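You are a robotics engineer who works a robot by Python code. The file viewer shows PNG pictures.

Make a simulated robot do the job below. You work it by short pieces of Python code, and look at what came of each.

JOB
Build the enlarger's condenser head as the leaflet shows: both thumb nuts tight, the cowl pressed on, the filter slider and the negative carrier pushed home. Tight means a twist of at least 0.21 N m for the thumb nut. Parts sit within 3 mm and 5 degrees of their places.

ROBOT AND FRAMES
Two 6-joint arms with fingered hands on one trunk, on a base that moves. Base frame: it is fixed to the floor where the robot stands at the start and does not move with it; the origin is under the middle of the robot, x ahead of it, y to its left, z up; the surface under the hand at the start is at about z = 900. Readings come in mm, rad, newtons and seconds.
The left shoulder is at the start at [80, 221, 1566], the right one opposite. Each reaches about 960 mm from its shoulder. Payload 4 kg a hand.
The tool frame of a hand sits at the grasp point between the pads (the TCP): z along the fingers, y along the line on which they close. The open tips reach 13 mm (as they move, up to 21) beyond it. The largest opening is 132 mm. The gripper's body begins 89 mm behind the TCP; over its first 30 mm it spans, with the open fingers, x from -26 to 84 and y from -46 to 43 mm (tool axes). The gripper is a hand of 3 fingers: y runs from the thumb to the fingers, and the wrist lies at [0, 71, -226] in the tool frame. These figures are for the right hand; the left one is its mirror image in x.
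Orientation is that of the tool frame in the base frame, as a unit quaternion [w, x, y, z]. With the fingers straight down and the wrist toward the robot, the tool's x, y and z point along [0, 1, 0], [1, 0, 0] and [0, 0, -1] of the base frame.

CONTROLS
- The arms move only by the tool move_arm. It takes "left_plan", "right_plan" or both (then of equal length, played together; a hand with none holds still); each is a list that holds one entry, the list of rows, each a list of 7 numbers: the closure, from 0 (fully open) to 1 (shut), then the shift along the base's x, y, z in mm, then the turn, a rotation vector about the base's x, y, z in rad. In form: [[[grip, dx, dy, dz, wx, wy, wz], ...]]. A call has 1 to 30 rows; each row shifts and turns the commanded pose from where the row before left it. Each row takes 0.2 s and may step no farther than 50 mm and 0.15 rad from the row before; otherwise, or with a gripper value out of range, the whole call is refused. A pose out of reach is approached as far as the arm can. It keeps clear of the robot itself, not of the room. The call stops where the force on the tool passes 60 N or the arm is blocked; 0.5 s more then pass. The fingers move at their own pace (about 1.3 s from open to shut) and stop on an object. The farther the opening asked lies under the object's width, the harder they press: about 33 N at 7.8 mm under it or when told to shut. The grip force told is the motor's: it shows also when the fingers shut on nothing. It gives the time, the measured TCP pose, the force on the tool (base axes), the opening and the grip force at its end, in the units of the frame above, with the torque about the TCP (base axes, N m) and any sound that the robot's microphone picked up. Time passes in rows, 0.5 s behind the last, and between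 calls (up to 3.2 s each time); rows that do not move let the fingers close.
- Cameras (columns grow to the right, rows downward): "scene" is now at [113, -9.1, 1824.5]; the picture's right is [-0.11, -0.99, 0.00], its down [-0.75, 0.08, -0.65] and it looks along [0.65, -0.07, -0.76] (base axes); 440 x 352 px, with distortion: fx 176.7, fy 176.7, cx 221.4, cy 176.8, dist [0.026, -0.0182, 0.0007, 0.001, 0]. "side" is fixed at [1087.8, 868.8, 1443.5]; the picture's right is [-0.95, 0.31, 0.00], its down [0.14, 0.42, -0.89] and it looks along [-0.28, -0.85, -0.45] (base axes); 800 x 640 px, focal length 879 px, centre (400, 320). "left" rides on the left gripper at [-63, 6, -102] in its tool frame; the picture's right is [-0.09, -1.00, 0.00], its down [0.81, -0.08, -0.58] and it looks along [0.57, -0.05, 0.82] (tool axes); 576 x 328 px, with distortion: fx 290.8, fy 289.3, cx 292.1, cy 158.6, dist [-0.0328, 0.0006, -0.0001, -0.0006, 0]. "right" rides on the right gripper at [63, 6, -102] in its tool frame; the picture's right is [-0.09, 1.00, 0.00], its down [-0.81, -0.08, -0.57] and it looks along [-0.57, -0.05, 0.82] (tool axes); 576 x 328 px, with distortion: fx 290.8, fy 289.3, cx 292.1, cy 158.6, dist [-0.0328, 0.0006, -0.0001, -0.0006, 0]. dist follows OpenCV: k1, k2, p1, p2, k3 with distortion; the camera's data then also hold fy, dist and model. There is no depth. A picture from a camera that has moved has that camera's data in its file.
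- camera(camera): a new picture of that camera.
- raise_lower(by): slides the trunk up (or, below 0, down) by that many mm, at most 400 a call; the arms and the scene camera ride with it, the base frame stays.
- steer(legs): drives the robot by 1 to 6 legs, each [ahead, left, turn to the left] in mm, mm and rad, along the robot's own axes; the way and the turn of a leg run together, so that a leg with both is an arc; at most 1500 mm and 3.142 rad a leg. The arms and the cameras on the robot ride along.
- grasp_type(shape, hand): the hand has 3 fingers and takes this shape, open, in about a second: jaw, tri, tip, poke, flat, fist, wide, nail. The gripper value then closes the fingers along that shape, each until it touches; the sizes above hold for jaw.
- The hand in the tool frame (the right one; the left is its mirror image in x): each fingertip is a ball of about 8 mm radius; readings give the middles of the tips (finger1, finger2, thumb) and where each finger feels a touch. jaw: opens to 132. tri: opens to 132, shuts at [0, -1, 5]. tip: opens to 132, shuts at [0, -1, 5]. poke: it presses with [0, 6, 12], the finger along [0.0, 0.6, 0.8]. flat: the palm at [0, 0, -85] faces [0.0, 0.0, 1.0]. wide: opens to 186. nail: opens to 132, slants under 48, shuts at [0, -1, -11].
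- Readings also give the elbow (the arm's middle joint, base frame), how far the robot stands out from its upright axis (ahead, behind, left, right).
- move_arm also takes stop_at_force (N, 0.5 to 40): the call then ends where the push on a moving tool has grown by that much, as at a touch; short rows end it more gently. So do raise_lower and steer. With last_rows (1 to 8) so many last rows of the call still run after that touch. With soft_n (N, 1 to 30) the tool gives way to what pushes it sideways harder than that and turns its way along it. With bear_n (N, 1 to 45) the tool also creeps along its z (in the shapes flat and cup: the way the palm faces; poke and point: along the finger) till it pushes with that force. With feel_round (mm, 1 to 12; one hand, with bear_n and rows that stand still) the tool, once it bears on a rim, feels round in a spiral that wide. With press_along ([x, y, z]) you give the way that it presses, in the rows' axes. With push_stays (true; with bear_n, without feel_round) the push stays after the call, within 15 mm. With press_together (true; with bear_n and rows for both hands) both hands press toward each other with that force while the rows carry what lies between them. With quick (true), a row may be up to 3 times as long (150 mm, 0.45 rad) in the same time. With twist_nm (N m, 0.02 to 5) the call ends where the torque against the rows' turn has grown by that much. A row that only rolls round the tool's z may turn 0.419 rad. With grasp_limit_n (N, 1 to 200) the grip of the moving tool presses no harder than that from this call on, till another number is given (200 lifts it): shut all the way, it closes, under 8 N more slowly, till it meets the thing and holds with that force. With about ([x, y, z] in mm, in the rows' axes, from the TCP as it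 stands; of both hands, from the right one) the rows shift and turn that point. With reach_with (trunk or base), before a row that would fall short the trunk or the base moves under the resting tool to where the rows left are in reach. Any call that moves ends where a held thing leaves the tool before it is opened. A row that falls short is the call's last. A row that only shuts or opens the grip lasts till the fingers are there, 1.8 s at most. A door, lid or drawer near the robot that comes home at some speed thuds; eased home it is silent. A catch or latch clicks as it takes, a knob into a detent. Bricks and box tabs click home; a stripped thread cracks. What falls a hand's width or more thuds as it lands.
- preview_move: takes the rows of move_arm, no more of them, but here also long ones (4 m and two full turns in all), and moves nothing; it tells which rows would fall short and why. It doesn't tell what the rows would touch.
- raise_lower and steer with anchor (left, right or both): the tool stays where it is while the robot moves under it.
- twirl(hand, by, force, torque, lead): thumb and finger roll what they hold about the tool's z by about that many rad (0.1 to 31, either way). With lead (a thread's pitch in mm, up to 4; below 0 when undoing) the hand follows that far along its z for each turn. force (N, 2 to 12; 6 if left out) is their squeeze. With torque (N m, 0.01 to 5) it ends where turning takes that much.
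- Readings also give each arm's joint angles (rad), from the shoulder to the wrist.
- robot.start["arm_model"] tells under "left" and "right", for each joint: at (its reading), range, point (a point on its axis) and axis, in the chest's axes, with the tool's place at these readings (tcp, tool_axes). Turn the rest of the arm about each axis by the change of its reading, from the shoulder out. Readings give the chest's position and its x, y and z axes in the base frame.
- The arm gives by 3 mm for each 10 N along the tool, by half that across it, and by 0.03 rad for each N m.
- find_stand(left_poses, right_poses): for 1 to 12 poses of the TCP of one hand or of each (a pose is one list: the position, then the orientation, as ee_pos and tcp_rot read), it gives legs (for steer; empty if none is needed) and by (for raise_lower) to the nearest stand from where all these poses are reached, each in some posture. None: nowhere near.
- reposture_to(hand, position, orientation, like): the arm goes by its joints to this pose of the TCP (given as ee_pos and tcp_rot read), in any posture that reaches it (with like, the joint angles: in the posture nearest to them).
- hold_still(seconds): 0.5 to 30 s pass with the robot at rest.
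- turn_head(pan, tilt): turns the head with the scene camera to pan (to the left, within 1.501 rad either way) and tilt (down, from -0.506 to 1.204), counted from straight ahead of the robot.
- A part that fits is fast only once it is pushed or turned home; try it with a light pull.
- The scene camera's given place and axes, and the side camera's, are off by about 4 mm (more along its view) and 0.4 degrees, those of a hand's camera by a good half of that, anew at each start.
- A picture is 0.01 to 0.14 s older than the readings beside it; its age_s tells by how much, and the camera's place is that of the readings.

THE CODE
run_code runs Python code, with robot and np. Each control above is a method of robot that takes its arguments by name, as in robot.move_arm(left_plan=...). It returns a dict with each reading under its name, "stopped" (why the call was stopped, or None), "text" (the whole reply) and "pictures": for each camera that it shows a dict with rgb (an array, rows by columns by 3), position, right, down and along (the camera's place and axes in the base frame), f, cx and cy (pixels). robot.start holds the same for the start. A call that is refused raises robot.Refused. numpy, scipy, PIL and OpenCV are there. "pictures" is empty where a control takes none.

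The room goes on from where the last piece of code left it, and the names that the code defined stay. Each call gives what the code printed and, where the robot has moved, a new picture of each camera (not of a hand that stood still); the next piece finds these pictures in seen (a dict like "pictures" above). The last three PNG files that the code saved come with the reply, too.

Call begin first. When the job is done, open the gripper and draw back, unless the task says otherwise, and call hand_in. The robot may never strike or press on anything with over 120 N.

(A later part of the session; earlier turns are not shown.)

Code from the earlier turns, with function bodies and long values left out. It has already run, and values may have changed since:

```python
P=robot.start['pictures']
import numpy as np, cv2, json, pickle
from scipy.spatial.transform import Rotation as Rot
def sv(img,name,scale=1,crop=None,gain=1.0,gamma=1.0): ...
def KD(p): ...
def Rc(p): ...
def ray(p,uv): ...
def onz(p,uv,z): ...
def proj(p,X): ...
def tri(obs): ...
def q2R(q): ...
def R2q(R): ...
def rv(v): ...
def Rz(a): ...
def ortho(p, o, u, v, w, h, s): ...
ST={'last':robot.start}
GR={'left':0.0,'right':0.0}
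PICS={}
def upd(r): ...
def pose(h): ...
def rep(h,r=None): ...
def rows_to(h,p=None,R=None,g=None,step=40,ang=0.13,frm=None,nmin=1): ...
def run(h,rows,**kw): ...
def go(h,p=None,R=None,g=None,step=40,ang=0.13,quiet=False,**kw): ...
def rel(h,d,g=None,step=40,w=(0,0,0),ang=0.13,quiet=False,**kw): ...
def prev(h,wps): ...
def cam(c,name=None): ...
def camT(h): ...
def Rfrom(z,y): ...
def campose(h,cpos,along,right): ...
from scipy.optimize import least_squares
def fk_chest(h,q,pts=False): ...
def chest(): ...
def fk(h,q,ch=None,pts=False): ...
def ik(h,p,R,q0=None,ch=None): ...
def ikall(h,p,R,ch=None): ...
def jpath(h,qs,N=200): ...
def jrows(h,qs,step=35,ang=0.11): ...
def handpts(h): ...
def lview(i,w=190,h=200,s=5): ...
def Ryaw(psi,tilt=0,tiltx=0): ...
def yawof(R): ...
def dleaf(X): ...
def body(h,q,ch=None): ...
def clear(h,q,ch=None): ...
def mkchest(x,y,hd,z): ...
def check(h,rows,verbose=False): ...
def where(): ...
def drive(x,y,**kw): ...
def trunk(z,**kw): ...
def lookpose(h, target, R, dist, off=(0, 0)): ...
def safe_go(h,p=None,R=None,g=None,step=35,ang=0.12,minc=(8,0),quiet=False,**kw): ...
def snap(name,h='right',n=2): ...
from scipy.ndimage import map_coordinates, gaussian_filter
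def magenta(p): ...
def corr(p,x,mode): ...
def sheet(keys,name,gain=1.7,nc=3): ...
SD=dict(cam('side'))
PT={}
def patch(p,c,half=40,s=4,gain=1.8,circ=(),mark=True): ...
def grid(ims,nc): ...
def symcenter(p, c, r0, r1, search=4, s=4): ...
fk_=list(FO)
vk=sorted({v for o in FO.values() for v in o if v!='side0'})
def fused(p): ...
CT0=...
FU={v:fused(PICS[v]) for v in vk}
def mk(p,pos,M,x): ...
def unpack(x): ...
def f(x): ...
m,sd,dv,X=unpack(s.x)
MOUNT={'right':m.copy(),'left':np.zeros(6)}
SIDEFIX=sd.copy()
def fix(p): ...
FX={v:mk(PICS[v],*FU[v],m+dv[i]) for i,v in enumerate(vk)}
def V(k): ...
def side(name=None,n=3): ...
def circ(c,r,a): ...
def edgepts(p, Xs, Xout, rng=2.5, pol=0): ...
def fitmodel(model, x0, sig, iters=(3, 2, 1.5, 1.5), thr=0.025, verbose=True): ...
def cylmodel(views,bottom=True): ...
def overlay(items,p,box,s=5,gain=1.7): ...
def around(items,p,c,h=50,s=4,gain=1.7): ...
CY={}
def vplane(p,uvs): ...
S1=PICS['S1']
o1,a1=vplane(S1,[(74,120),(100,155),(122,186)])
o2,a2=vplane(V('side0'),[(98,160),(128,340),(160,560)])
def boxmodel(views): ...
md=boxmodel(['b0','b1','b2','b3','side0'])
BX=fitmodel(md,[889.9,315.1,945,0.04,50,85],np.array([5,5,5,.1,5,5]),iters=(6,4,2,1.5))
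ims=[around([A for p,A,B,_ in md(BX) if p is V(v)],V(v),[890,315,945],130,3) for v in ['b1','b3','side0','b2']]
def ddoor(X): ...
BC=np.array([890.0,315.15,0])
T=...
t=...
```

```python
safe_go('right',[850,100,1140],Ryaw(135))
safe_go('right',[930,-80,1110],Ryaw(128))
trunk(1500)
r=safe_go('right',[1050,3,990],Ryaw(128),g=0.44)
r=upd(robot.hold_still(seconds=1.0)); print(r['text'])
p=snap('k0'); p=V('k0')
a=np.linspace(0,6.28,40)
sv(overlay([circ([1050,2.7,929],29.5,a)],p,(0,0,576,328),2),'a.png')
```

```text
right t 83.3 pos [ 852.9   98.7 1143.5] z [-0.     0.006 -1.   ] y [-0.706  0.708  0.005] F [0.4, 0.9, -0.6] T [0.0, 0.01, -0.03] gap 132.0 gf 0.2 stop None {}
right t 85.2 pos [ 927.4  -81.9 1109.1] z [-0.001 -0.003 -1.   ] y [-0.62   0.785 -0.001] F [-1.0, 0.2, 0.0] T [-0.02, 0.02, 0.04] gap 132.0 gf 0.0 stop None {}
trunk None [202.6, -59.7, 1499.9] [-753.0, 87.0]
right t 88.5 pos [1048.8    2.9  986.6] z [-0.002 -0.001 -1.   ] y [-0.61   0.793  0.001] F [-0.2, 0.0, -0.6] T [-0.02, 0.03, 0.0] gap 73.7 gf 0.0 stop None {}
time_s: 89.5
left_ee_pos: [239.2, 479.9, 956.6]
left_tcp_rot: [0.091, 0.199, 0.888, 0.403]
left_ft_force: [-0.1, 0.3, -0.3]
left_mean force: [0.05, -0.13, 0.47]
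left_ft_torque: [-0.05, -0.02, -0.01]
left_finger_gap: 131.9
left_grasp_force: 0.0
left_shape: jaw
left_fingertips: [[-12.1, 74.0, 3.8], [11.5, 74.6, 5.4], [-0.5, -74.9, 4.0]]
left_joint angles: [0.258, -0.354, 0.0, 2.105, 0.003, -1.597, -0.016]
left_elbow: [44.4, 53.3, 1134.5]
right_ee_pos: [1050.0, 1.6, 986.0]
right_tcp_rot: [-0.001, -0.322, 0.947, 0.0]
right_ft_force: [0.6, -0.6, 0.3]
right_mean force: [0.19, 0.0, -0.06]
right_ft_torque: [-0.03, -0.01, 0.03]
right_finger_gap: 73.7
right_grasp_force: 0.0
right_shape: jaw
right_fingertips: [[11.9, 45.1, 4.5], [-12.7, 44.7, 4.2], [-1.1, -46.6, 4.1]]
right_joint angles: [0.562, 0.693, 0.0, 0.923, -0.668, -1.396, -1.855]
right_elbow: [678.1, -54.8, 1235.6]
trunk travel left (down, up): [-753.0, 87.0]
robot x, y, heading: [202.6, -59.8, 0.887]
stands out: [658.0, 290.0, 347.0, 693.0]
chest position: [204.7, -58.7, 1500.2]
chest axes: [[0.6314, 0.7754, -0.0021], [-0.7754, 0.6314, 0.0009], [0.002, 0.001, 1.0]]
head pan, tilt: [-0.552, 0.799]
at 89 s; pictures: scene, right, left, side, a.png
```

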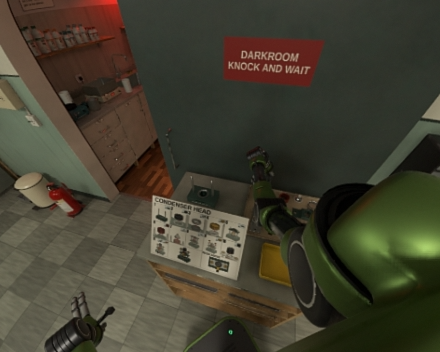

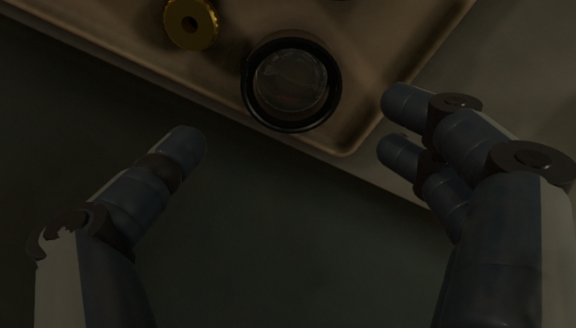

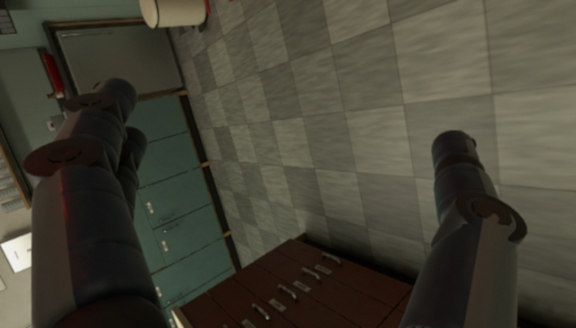

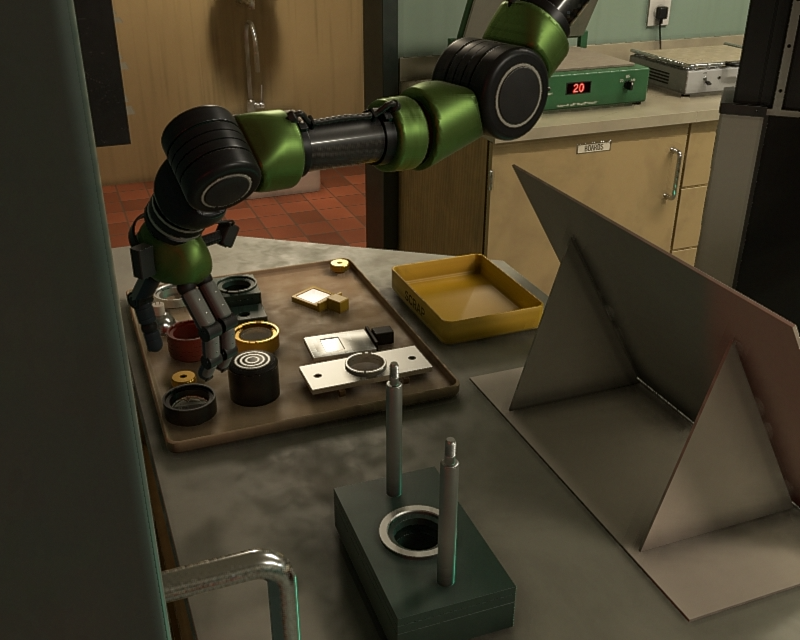

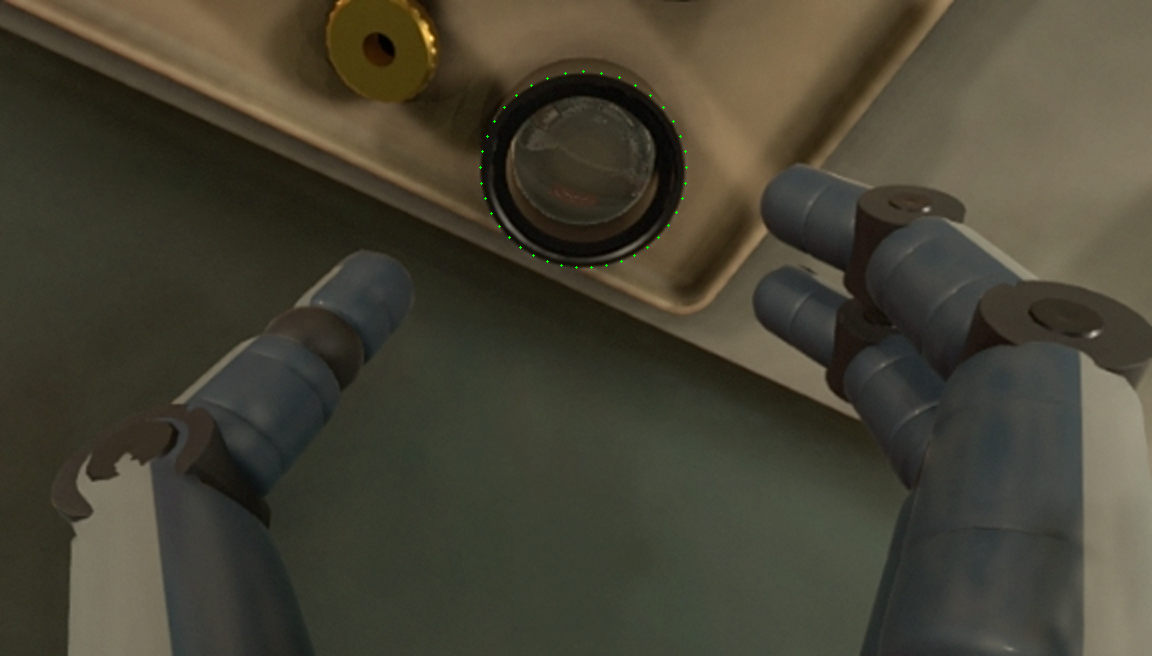

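```python
for i in range(3):
    r=upd(robot.hold_still(seconds=0.5)); c=cam('right'); print(r['right_ee_pos'],r['right_tcp_rot'],c['position'],r['right_joint angles'],r['right_fingertips'],fk('right',r['right_joint angles'])[0])
for dz in [-10,-10,-10]:
    r=run('right',[[0.44,0,0,dz,0,0,0],[0.44,0,0,0,0,0,0]]); c=cam('right'); M=Rc(c); R=M.T@CT0['right'][1]; print(r['right_ee_pos'],c['position']-R@CT0['right'][0],fk('right',r['right_joint angles'])[0],yawof(R),R[:,2],pose('right')[1][:,2])
```

```text
[1050.0, 1.6, 986.2] [-0.001, -0.322, 0.947, 0.0] [ 996.   -30.3 1089.5] [0.562, 0.693, 0.0, 0.923, -0.668, -1.396, -1.855] [[11.9, 45.1, 4.5], [-12.7, 44.7, 4.2], [-1.1, -46.6, 4.1]] [1046.723    0.441  988.145]
[1050.0, 1.6, 986.2] [-0.001, -0.322, 0.947, 0.0] [ 996.   -30.3 1089.5] [0.562, 0.693, 0.0, 0.923, -0.668, -1.396, -1.855] [[11.9, 45.1, 4.5], [-12.7, 44.7, 4.2], [-1.1, -46.6, 4.1]] [1046.723    0.503  988.145]
[1050.0, 1.6, 986.2] [-0.001, -0.322, 0.947, 0.0] [ 996.   -30.3 1089.5] [0.562, 0.693, 0.0, 0.923, -0.668, -1.396, -1.855] [[11.9, 45.1, 4.5], [-12.7, 44.7, 4.2], [-1.1, -46.6, 4.1]] [1046.723    0.503  988.145]
[1050.6, 3.4, 979.1] [1050.454    2.881  978.02 ] [1046.865    1.657  980.053] 127.63196482466768 [ 0.002 -0.001 -1.   ] [-0.002 -0.001 -1.   ]
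[1048.9, 4.3, 968.1] [1049.21     3.288  968.929] [1047.142    2.745  970.836] 127.51443728291011 [-0.001 -0.002 -1.   ] [-0.002 -0.001 -1.   ]
[1049.1, 3.1, 958.8] [1049.204    3.135  958.608] [1046.626    1.607  960.392] 127.5777304017604 [-0.    -0.003 -1.   ] [-0.002 -0.001 -1.   ]
at 94 s; pictures: scene, right, side
```

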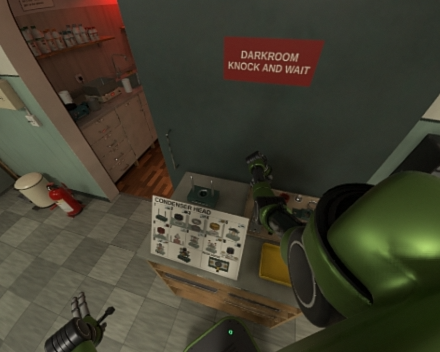

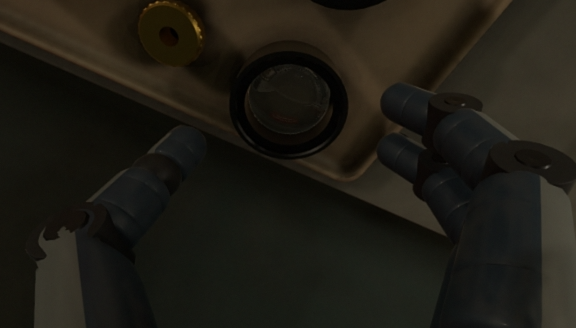

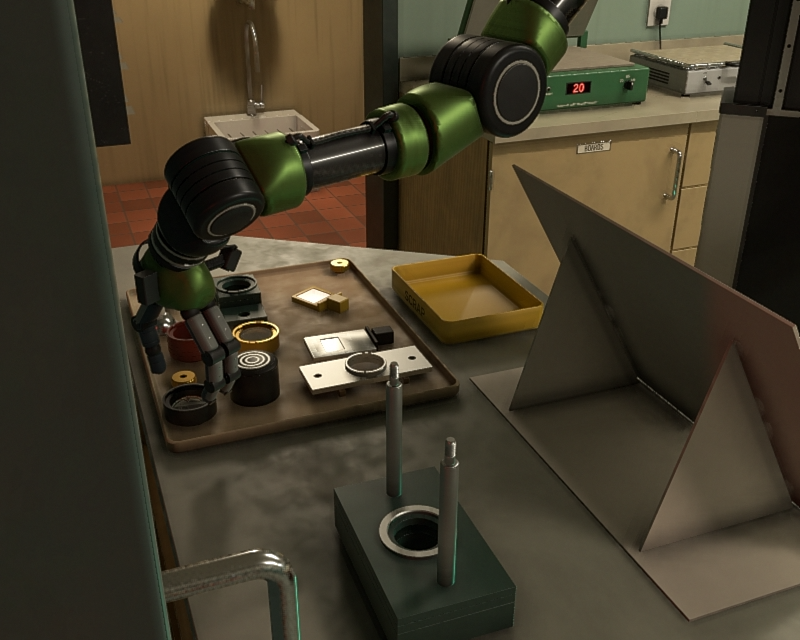

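```python
lib8 = r'''
def est(h):
    c=cam(h); R2=Rc(c).T@CT0[h][1]; p2=c['position']-R2@CT0[h][0]; p,R=pose(h)
    return (p+p2)/2, Rot.from_matrix([R,R2]).mean().as_matrix()
def fine(h,p,R,tol=0.7,tola=0.004,n=2,step=12,**kw):
    r=None
    for i in range(n):
        p0,R0=est(h); d=np.array(p)-p0; w=Rot.from_matrix(R@R0.T).as_rotvec()
        if np.linalg.norm(d)<tol and np.linalg.norm(w)<tola: break
        rows=rows_to(h,p,R,None,step,0.1,frm=(p0,R0))+[[GR[h],0,0,0,0,0,0]]
        r=run(h,rows,**kw)
        if r['stopped']: print('STOP',r['stopped']); break
    p0,R0=est(h); print('fine',p0,'err',p0-np.array(p),'ang mrad',Rot.from_matrix(R0@R.T).as_rotvec()*1000,'F',ST['last'][h+'_ft_force']); return r
def extra(r):
    return [l for l in r['text'].split('\n') if not any(l.startswith(s) for s in ('left_','time_s','right_ee','right_tcp','right_joint','right_elbow','right_shape','trunk','robot x','stands','chest','head','right joints','left joints'))]
def grip(h,g,limit=None,**kw):
    if limit: kw['grasp_limit_n']=limit
    r=run(h,[[g,0,0,0,0,0,0]]*3,**kw); print(extra(r)); return r
def tipcircle(t):
    t=np.array(t); A=np.c_[2*t[:,:2],np.ones(3)]; x=np.linalg.solve(A,(t[:,:2]**2).sum(1)); return x[:2],np.sqrt(x[2]+x[:2]@x[:2])-8
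'''
open('lib8.py','w').write(lib8); exec(lib8)
r=fine('right',[1050,2.7,925.5],Ryaw(128),step=6,stop_at_force=6)
snap('k1')
if not (r and r['stopped']):
    r=grip('right',0.75,18); print(tipcircle(r['right_fingertips']))
```

```text
STOP stopped in row 7 (right hand): the force on the tool changed by as much as was asked; the commanded pose now lies on the row's line, as far along as the tool got
fine [1050.151    3.28   928.504] err [0.151 0.58  3.004] ang mrad [ -6.713 -13.789  -2.576] F [0.3, 0.6, 0.9]
at 96 s; pictures: scene, right, side
```

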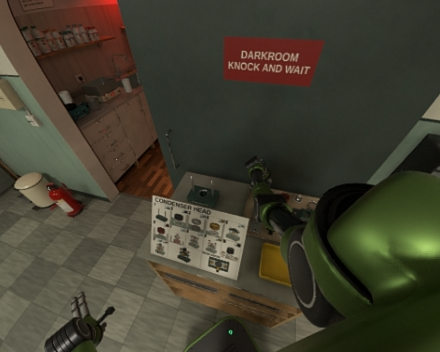

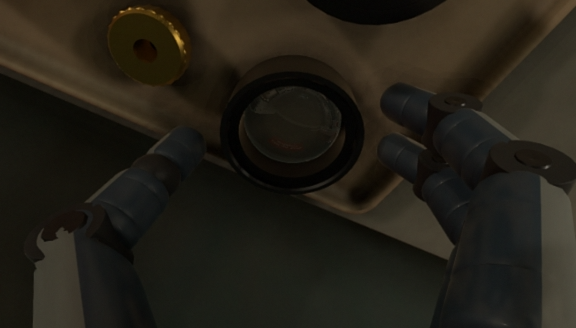

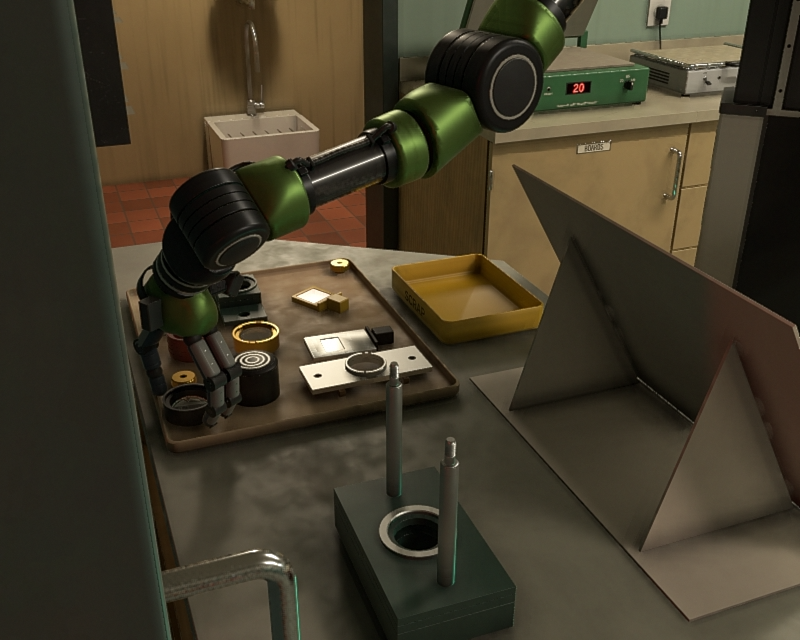

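```python
print(extra(ST['last']))
t,R=est('right'); tips=np.array(ST['last']['right_fingertips'])@R.T+t; print(tips)
ims=[]
for v in ['k0','k1','d5']:
    im=patch(V(v),[1060,-15,916],70,4,2.5,mark=False)
    for q in tips: cv2.circle(im,(int((70-(q[1]+15))*4),int((70-(q[0]-1060))*4)),32,(0,255,0),1)
    ims.append(im)
sv(grid(ims,3),'a.png')
sv(side()['rgb'],'b.png',6,(120,330,290,460),gain=1.8)
```

```text
['right_ft_force: [0.3, 0.6, 0.9]', 'right_ft_torque: [-0.06, -0.09, 0.0]', 'right_finger_gap: 73.6', 'right_grasp_force: 0.0', 'right_fingertips: [[11.9, 45.1, 4.5], [-12.7, 44.7, 4.2], [-1.1, -46.6, 4.1]]', 'right_touch: [-, -, [-1.4, -50.3, 13.6]]', "stopped in row 7 (right hand): the force on the tool changed by as much as was asked; the commanded pose now lies on the row's line, as far along as the tool got"]
[[1013.147   31.556  923.303]
 [1032.812   46.338  923.775]
 [1079.667  -32.865  925.054]]
at 96 s; pictures: a.png, b.png
```

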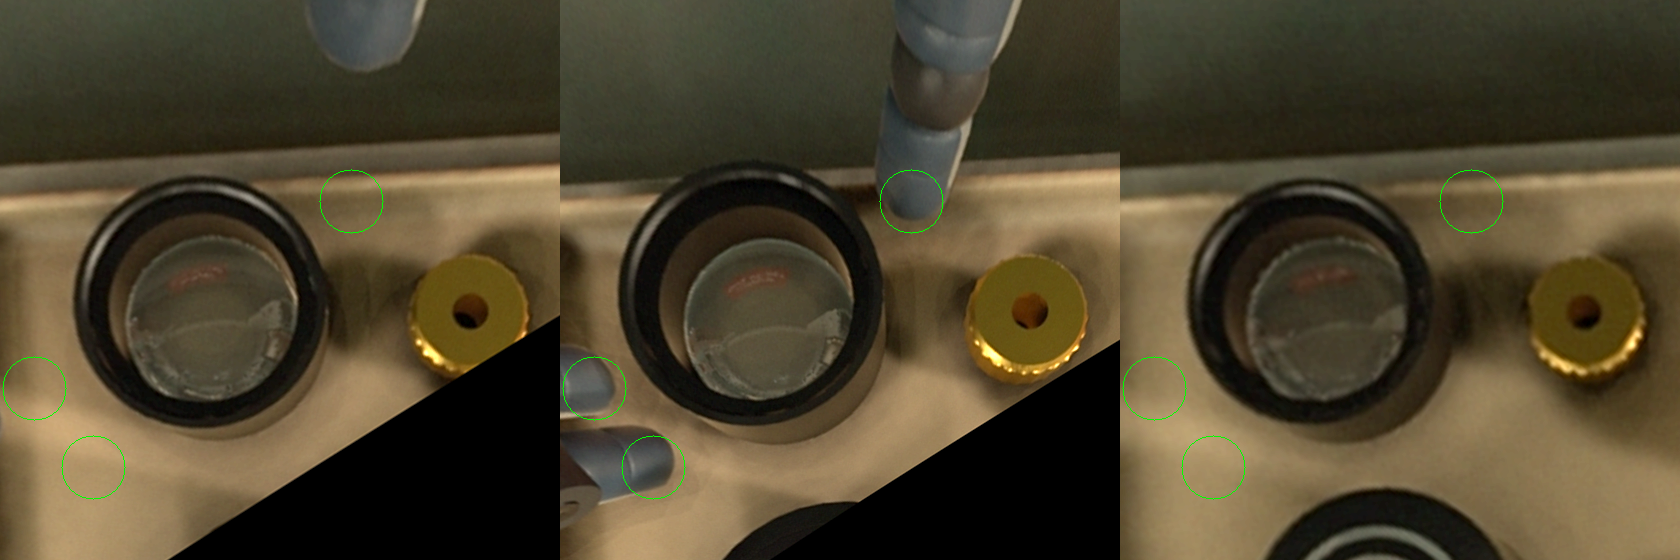

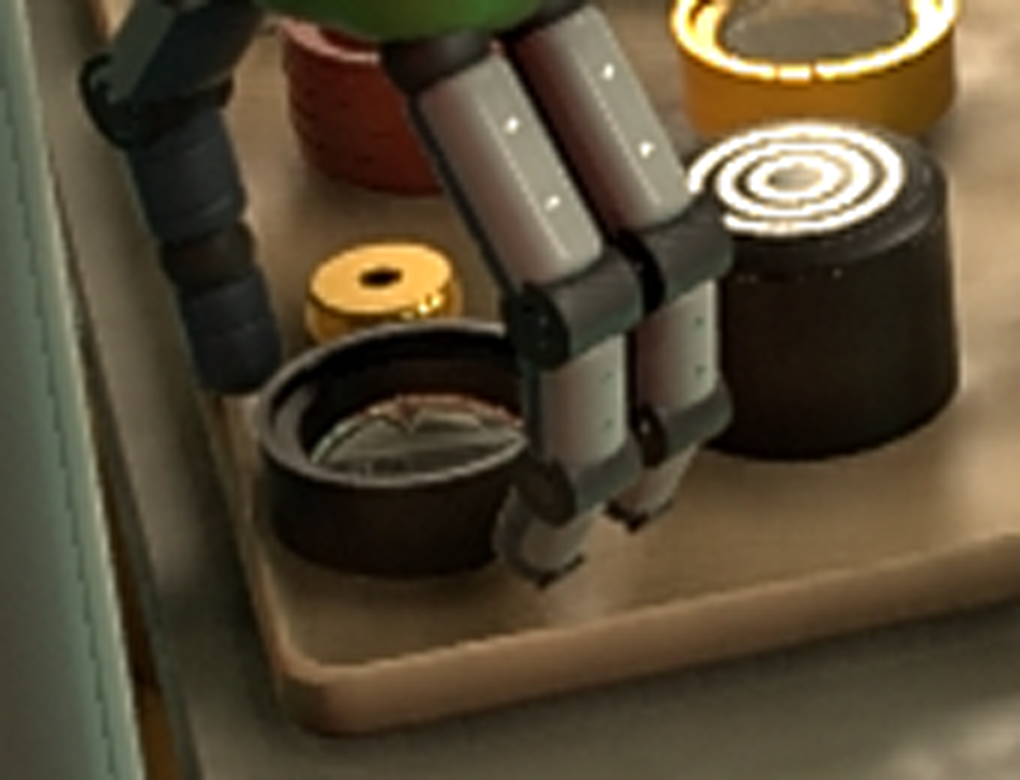

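```python
run('right',[[0.44,0,0,2,0,0,0],[0.51,0,0,0,0,0,0]])
r=fine('right',[1049.5,3.2,926.5],Ryaw(128),step=3,stop_at_force=5)
print(extra(ST['last']))
r=grip('right',0.75,18); print(tipcircle(r['right_fingertips']))
```

```text
STOP stopped in row 3 (right hand): the force on the tool changed by as much as was asked; the commanded pose now lies on the row's line, as far along as the tool got
fine [1051.555    3.436  928.574] err [2.055 0.236 2.074] ang mrad [-15.422 -14.527  -2.989] F [0.0, -1.0, 2.9]
['right_ft_force: [0.0, -1.0, 2.9]', 'right_ft_torque: [-0.15, -0.14, -0.01]', 'right_finger_gap: 65.0', 'right_grasp_force: 0.0', 'right_fingertips: [[11.3, 40.7, 5.2], [-11.7, 40.7, 5.1], [-0.1, -40.9, 4.4]]', 'right_touch: [-, -, [-4.5, -45.6, 14.7]]', "stopped in row 3 (right hand): the force on the tool changed by as much as was asked; the commanded pose now lies on the row's line, as far along as the tool got"]
['right_ft_force: [-0.4, -0.8, 0.2]', 'right_mean force: [0.0, -0.13, 1.12]', 'right_ft_torque: [0.04, 0.01, 0.0]', 'right_finger_gap: 50.6', 'right_grasp_force: 17.6', 'right_fingertips: [[12.8, 35.2, 4.9], [-11.5, 33.8, 4.9], [0.2, -32.0, 2.7]]', 'right_touch: [[10.5, 30.2, 5.0], [-9.2, 29.3, 4.7], [0.4, -24.9, 2.3]]']
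(array([2.502, 2.35 ]), np.float64(26.42664022470808))
at 101 s; pictures: scene, right, side
```

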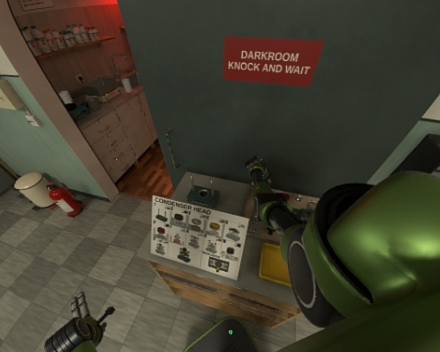

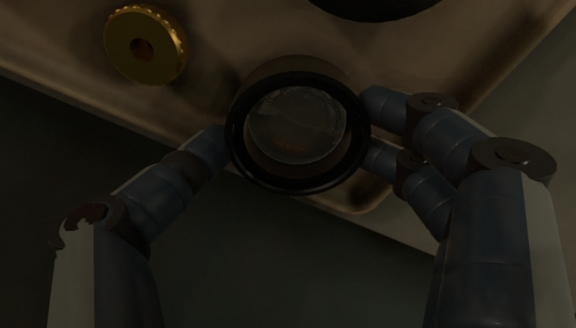

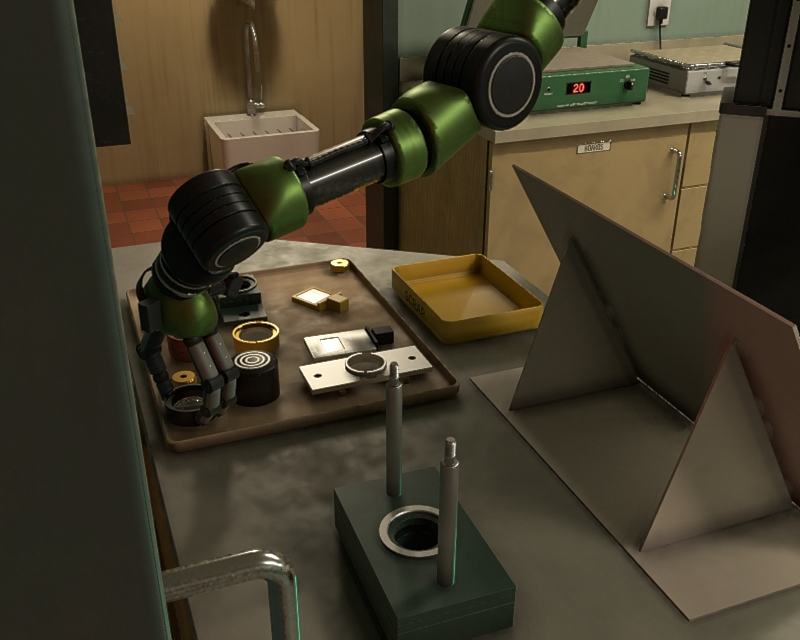

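```python
r=run('right',[[0.75,0,0,4,0,0,0]]*3+[[0.75,-2,0,12,0,0,0]]*5); print(extra(r))
safe_go('right',[985,130,1010],Ryaw(148),step=25)
r=upd(robot.hold_still(seconds=0.6)); print(extra(r))
snap('h0',n=3); side('sh0')
def heldmodel(views,t,R,r=29.5,h=19):
    # x: centre of top face in the tool frame, two tilts
    def model(x):
        out=[]; Rr=R@rv([x[3],x[4],0])@np.diag([1,-1,-1]); c=t+R@x[:3]
        for v,arcs in views:
            p=V(v); d=Rr.T@(c-p['position']); a0=np.arctan2(d[1],d[0])
            for dz,a1,a2,n,rr in arcs:
                a=a0+np.linspace(a1,a2,n); rr=rr or r
                out.append((p,circ([0,0,dz],rr,a)@Rr.T+c,circ([0,0,dz],rr+1,a)@Rr.T+c,0))
        return out
    return model
t,R=est('right')
md=heldmodel([('h0',[(0,-1.2,1.2,24,0),(-19,np.pi-1,np.pi+1,18,0)]),('sh0',[(0,-1.4,1.4,20,0),(-19,np.pi-1.3,np.pi+1.3,18,0)])],t,R)
x=fitmodel(md,[0,1.5,-2,0,0],np.array([3,3,3,.05,.05]))
sv(np.hstack([around([A for p,A,B,_ in md(x) if p is V(v)],V(v),t,h,s,2.2) for v,h,s in [('h0',100,4),('sh0',50,8)]]),'a.png')
```

```text
['right_ft_force: [-0.5, 0.3, -1.6]', 'right_ft_torque: [0.0, 0.02, 0.0]', 'right_finger_gap: 50.8', 'right_grasp_force: 18.0', 'right_fingertips: [[12.8, 35.2, 4.9], [-11.5, 33.8, 4.9], [0.2, -32.0, 2.7]]', 'right_touch: [[10.5, 29.8, 4.3], [-9.1, 29.2, 5.0], [0.3, -26.1, 3.2]]']
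NOT MOVED [-3, 44, np.float64(0.57), 0] [ 0.337  0.605  0.     1.143 -0.621 -1.424 -2.043]
['right_ft_force: [-0.2, -0.1, -0.9]', 'right_mean force: [0.11, 0.31, -1.02]', 'right_ft_torque: [-0.01, 0.01, 0.0]', 'right_finger_gap: 50.8', 'right_grasp_force: 17.6', 'right_fingertips: [[12.8, 35.2, 4.9], [-11.5, 33.8, 4.9], [0.2, -32.0, 2.7]]', 'right_touch: [[10.9, 30.3, 4.7], [-9.9, 28.6, 4.7], [0.1, -25.6, 3.0]]']
[ 1.095  2.488 -1.372 -0.009 -0.036] n 72 of 80 med 0.155
at 104 s; pictures: scene, right, side, a.png
```

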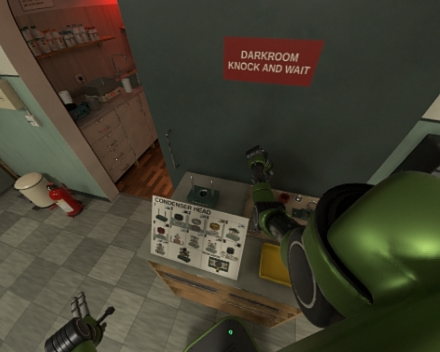

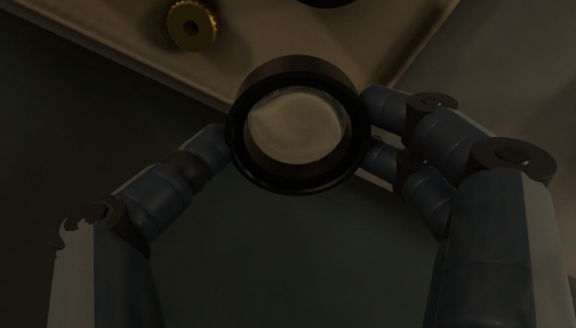

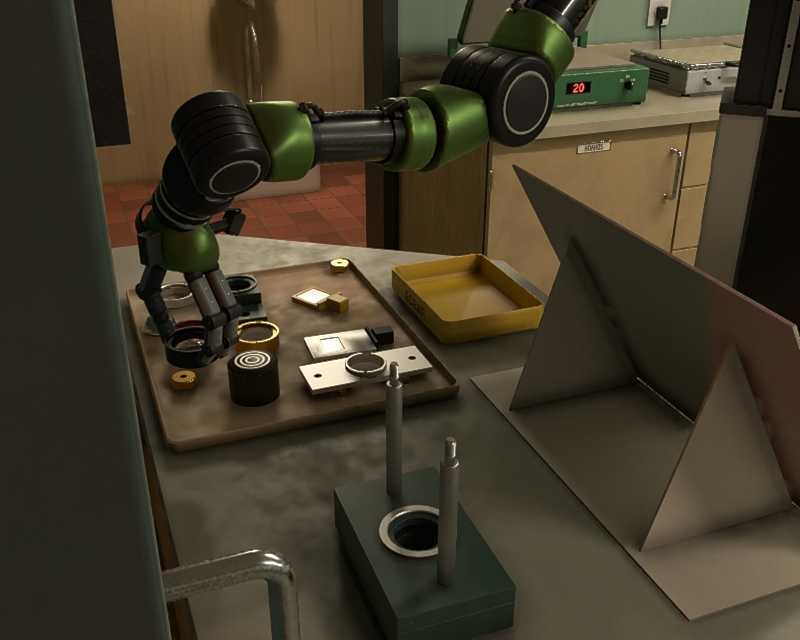

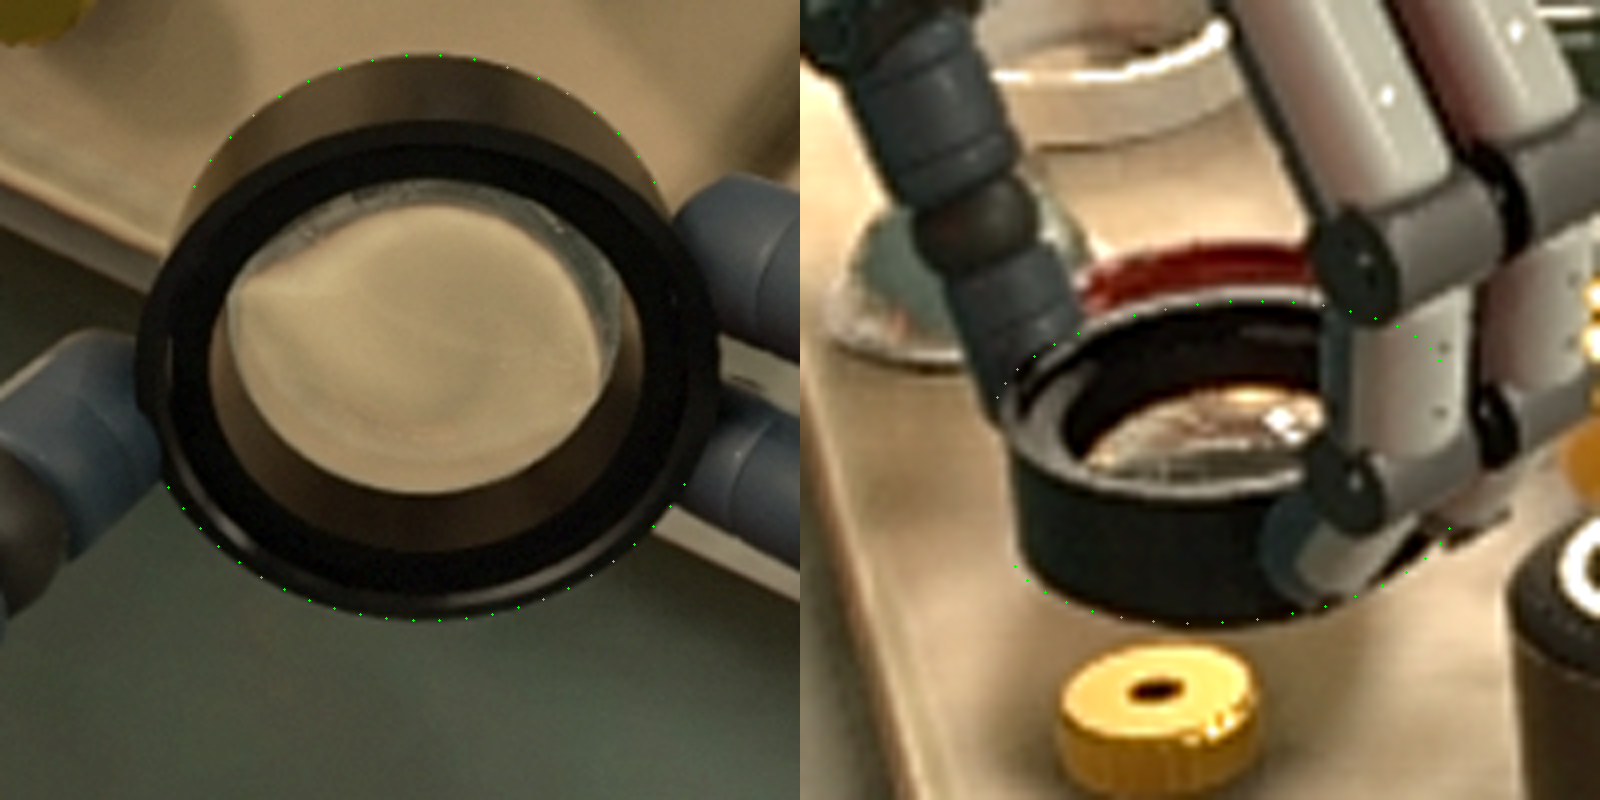

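```python
pi=np.pi
def heldmodel(views,t,R):
    # x: centre of top face in the tool frame, two tilts, radius, height ; arcs: (0 top|1 bottom, from, to, n, polarity)
    def model(x):
        out=[]; Rr=R@rv([x[3],x[4],0])@np.diag([1,-1,-1]); c=t+R@x[:3]
        for v,arcs in views:
            p=V(v); d=Rr.T@(c-p['position']); a0=np.arctan2(d[1],d[0])
            for lv,a1,a2,n,pol in arcs:
                a=a0+np.linspace(a1,a2,n); dz=-lv*x[6]
                out.append((p,circ([0,0,dz],x[5],a)@Rr.T+c,circ([0,0,dz],x[5]+1,a)@Rr.T+c,pol))
        return out
    return model
md=heldmodel([('h0',[(0,-pi,pi,60,1),(1,pi-1,pi+1,18,1)]),('sh0',[(0,-0.4,1.2,12,-1),(0,pi-1.3,pi+.3,12,-1),(1,pi-1.3,pi+.3,12,1)])],t,R)
x=fitmodel(md,[1,2.5,-2,0,0,29.3,19],np.array([3,3,3,.05,.05,1,2]))
sv(np.hstack([around([A for p,A,B,_ in md(x) if p is V(v)],V(v),t,h,s,2.2) for v,h,s in [('h0',100,4),('sh0',50,8)]]),'a.png')
print(t,R)
```

```text
[ 0.934  2.77  -2.59   0.008  0.008 29.265 19.695] n 105 of 114 med 0.105
[1042.178    4.762 1000.413] [[-0.789 -0.614  0.009]
 [-0.614  0.789 -0.009]
 [-0.002 -0.012 -1.   ]]
at 104 s; pictures: a.png
```

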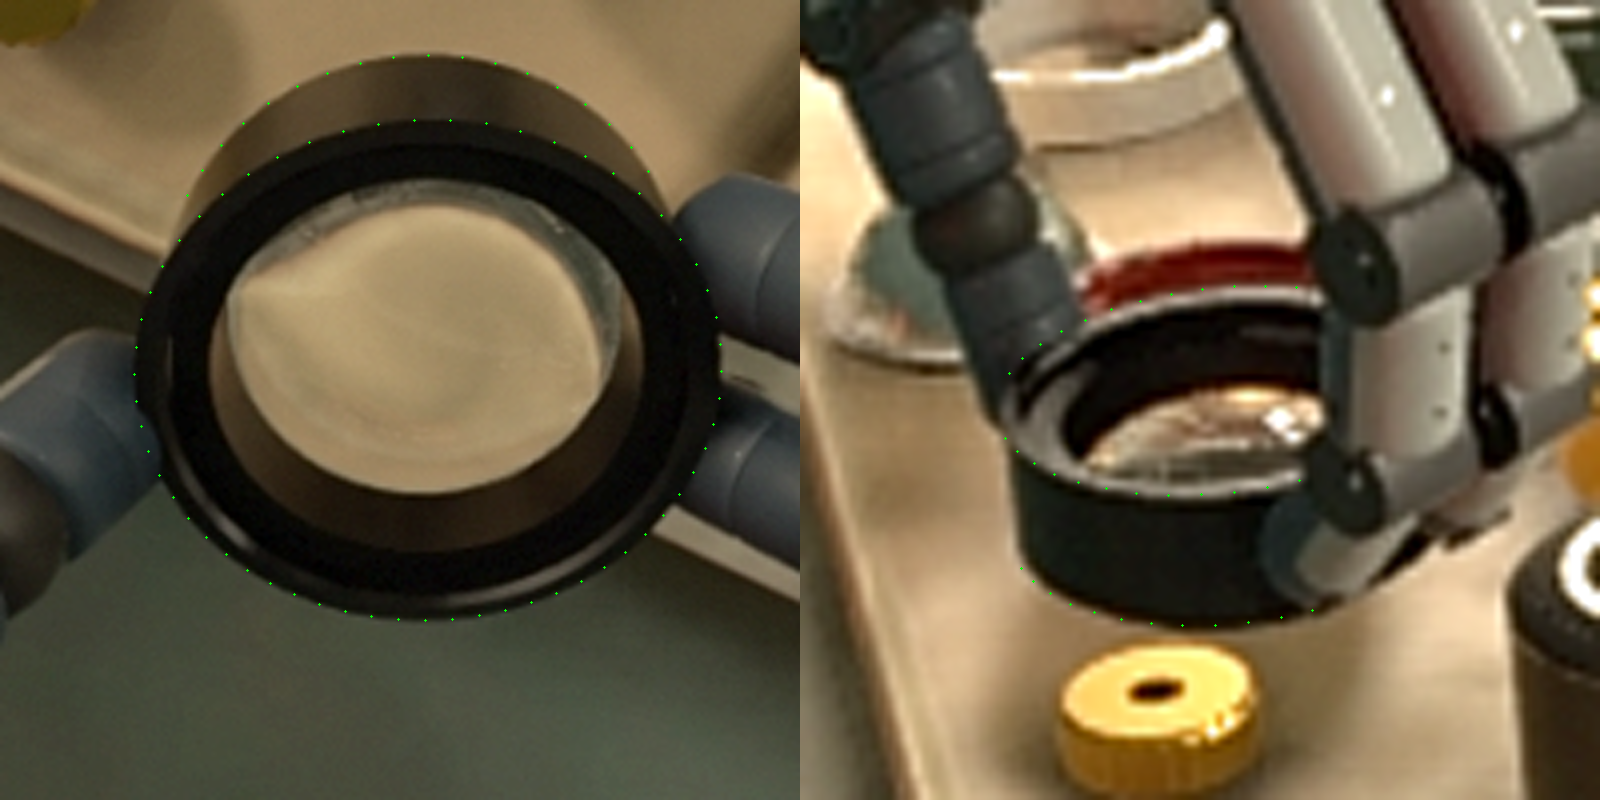

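```python
HELD=x.copy()
def placepose(top,psi,held):
    # tool pose that brings the held top-face centre to 'top', level
    R=Ryaw(psi)@rv([held[3],held[4],0]).T
    return np.array(top)-R@held[:3],R
trunk(1585)
safe_go('right',[985,130,1125],Ryaw(148),step=25)
pp,Rp=placepose([BC[0],BC[1],1122],148,HELD)
safe_go('right',pp,Rp,step=25)
for z in [1122,1080,1040,1000,968]:
    q,e,m_=ik('right',placepose([BC[0],BC[1],z],148,HELD)[0],Rp,ch=(chest()[0]-[0,0,90],chest()[1])); print(z,q,round(e,1),round(m_,2),clear('right',q,(chest()[0]-[0,0,90],chest()[1])))
```

```text
trunk None [205.7, -59.1, 1584.8] [-838.0, 2.0]
right t 107.1 pos [ 984.3  130.  1126.3] z [-0.004  0.003 -1.   ] y [-0.847  0.531  0.004] F [-0.3, 0.7, -1.7] T [-0.02, -0.01, 0.0] gap 50.0 gf 18.1 stop None {'right_touch': [[10.1, 29.9, 5.0], [-9.6, 28.7, 5.2], [-0.4, -25.9, 3.2]]}
right t 109.9 pos [ 893.   317.6 1118.5] z [ 0.     0.012 -1.   ] y [-0.848  0.53   0.006] F [-0.3, 0.3, -0.2] T [0.0, 0.0, 0.01] gap 50.0 gf 18.0 stop None {'right_touch': [[9.9, 29.6, 5.3], [-9.7, 28.8, 4.5], [0.2, -26.0, 3.4]]}
1122 [ 0.015  0.831  0.     1.073 -0.691 -1.734 -1.885] 0.0 0.27 (56, 167)
1080 [ 0.015  0.805  0.     0.998 -0.683 -1.656 -1.821] 0.0 0.35 (50, 167)
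1040 [ 0.015  0.794  0.     0.902 -0.68  -1.573 -1.753] 0.0 0.43 (40, 167)
1000 [ 0.015  0.803  0.     0.769 -0.684 -1.477 -1.675] 0.0 0.53 (31, 167)
968 [ 0.015  0.834  0.     0.616 -0.695 -1.383 -1.597] 0.0 0.58 (28, 167)
at 110 s; pictures: scene, right, left, side
```

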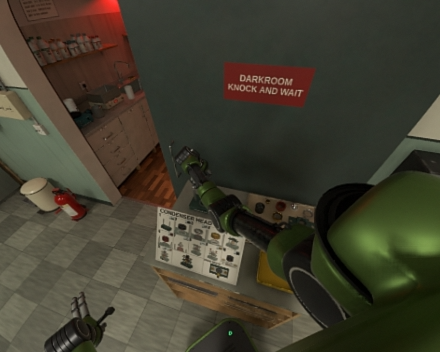

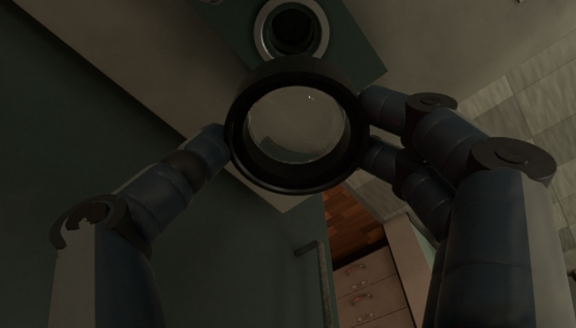

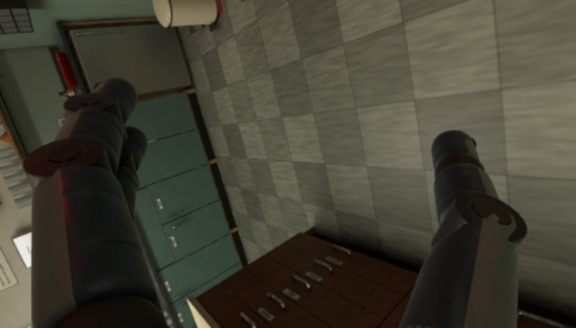

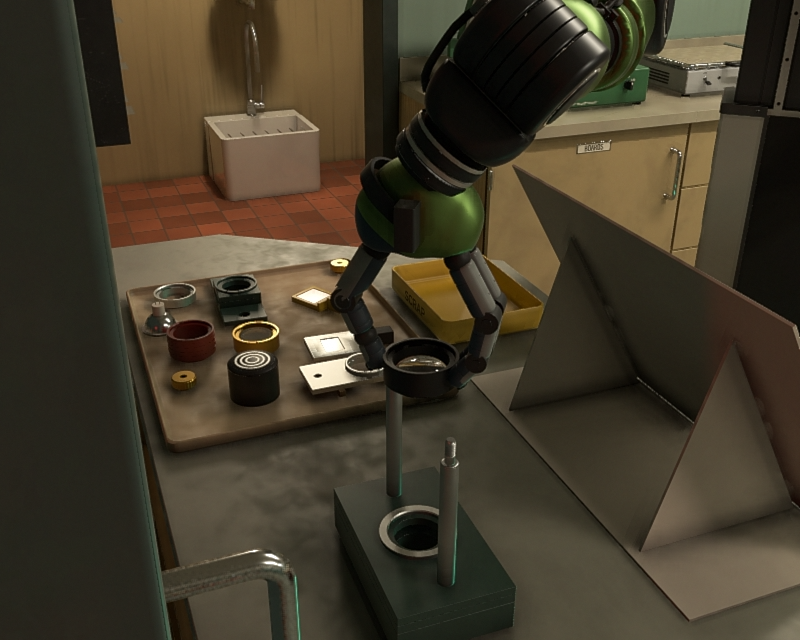

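```python
trunk(1497,anchor='right'); rep('right')
pp,Rp=placepose([BC[0],BC[1],1115],148,HELD); fine('right',pp,Rp)
pp,Rp=placepose([BC[0],BC[1],1000],148,HELD)
r=safe_go('right',pp,Rp,step=12,stop_at_force=5)
if not r['stopped']: fine('right',pp,Rp,stop_at_force=5)
snap('h1',n=3); side('sh1')
t,R=est('right'); a=np.linspace(0,6.28,50)
md=heldmodel([('h1',[(0,-pi,pi,60,1),(1,pi-1,pi+1,18,1)]),('sh1',[(0,-1.2,1.2,12,-1),(1,pi-1.3,pi+1.3,16,1)])],t,R)
x=fitmodel(md,HELD,np.array([2,2,2,.03,.03,.1,.2])); print('top',t+R@x[:3])
sv(np.hstack([around([A for p,A,B,_ in md(x) if p is V(v)]+[circ([890,315.15,948.5],33.3,a)],V(v),t-[0,0,25],h,s,2.2) for v,h,s in [('h1',100,4),('sh1',80,5)]]),'a.png')
```

```text
trunk None [204.8, -57.8, 1499.6] [-751.0, 89.0]
right t 112.1 pos [ 893.4  317.1 1118.8] z [ 0.     0.012 -1.   ] y [-0.848  0.53   0.006] F [-0.1, 0.3, -0.7] T [0.01, 0.0, 0.02] gap 49.7 gf 18.2 stop None {'right_touch': [[9.9, 30.8, 4.4], [-8.4, 28.8, 5.3], [0.3, -26.6, 4.7]]}
fine [ 893.096  314.54  1111.394] err [ 0.26   0.037 -1.001] ang mrad [-2.557  4.641  6.941] F [0.6, -0.4, -0.1]
right t 118.4 pos [893.5 315.5 998.5] z [-0.004  0.007 -1.   ] y [-0.849  0.529  0.007] F [0.0, 0.3, -1.8] T [-0.02, 0.0, -0.01] gap 49.7 gf 18.2 stop None {'right_touch': [[10.3, 29.5, 4.7], [-8.9, 29.4, 5.3], [0.1, -25.9, 3.7]]}
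fine [892.283 314.86  997.529] err [-0.553  0.357  0.134] ang mrad [-2.579  1.564  0.724] F [-0.6, 0.3, -1.3]
[ 0.396  2.167 -1.606 -0.011  0.011 29.447 19.72 ] n 74 of 106 med 0.1
top [890.243 315.657 999.151]
at 119 s; pictures: scene, right, left, side, a.png
```

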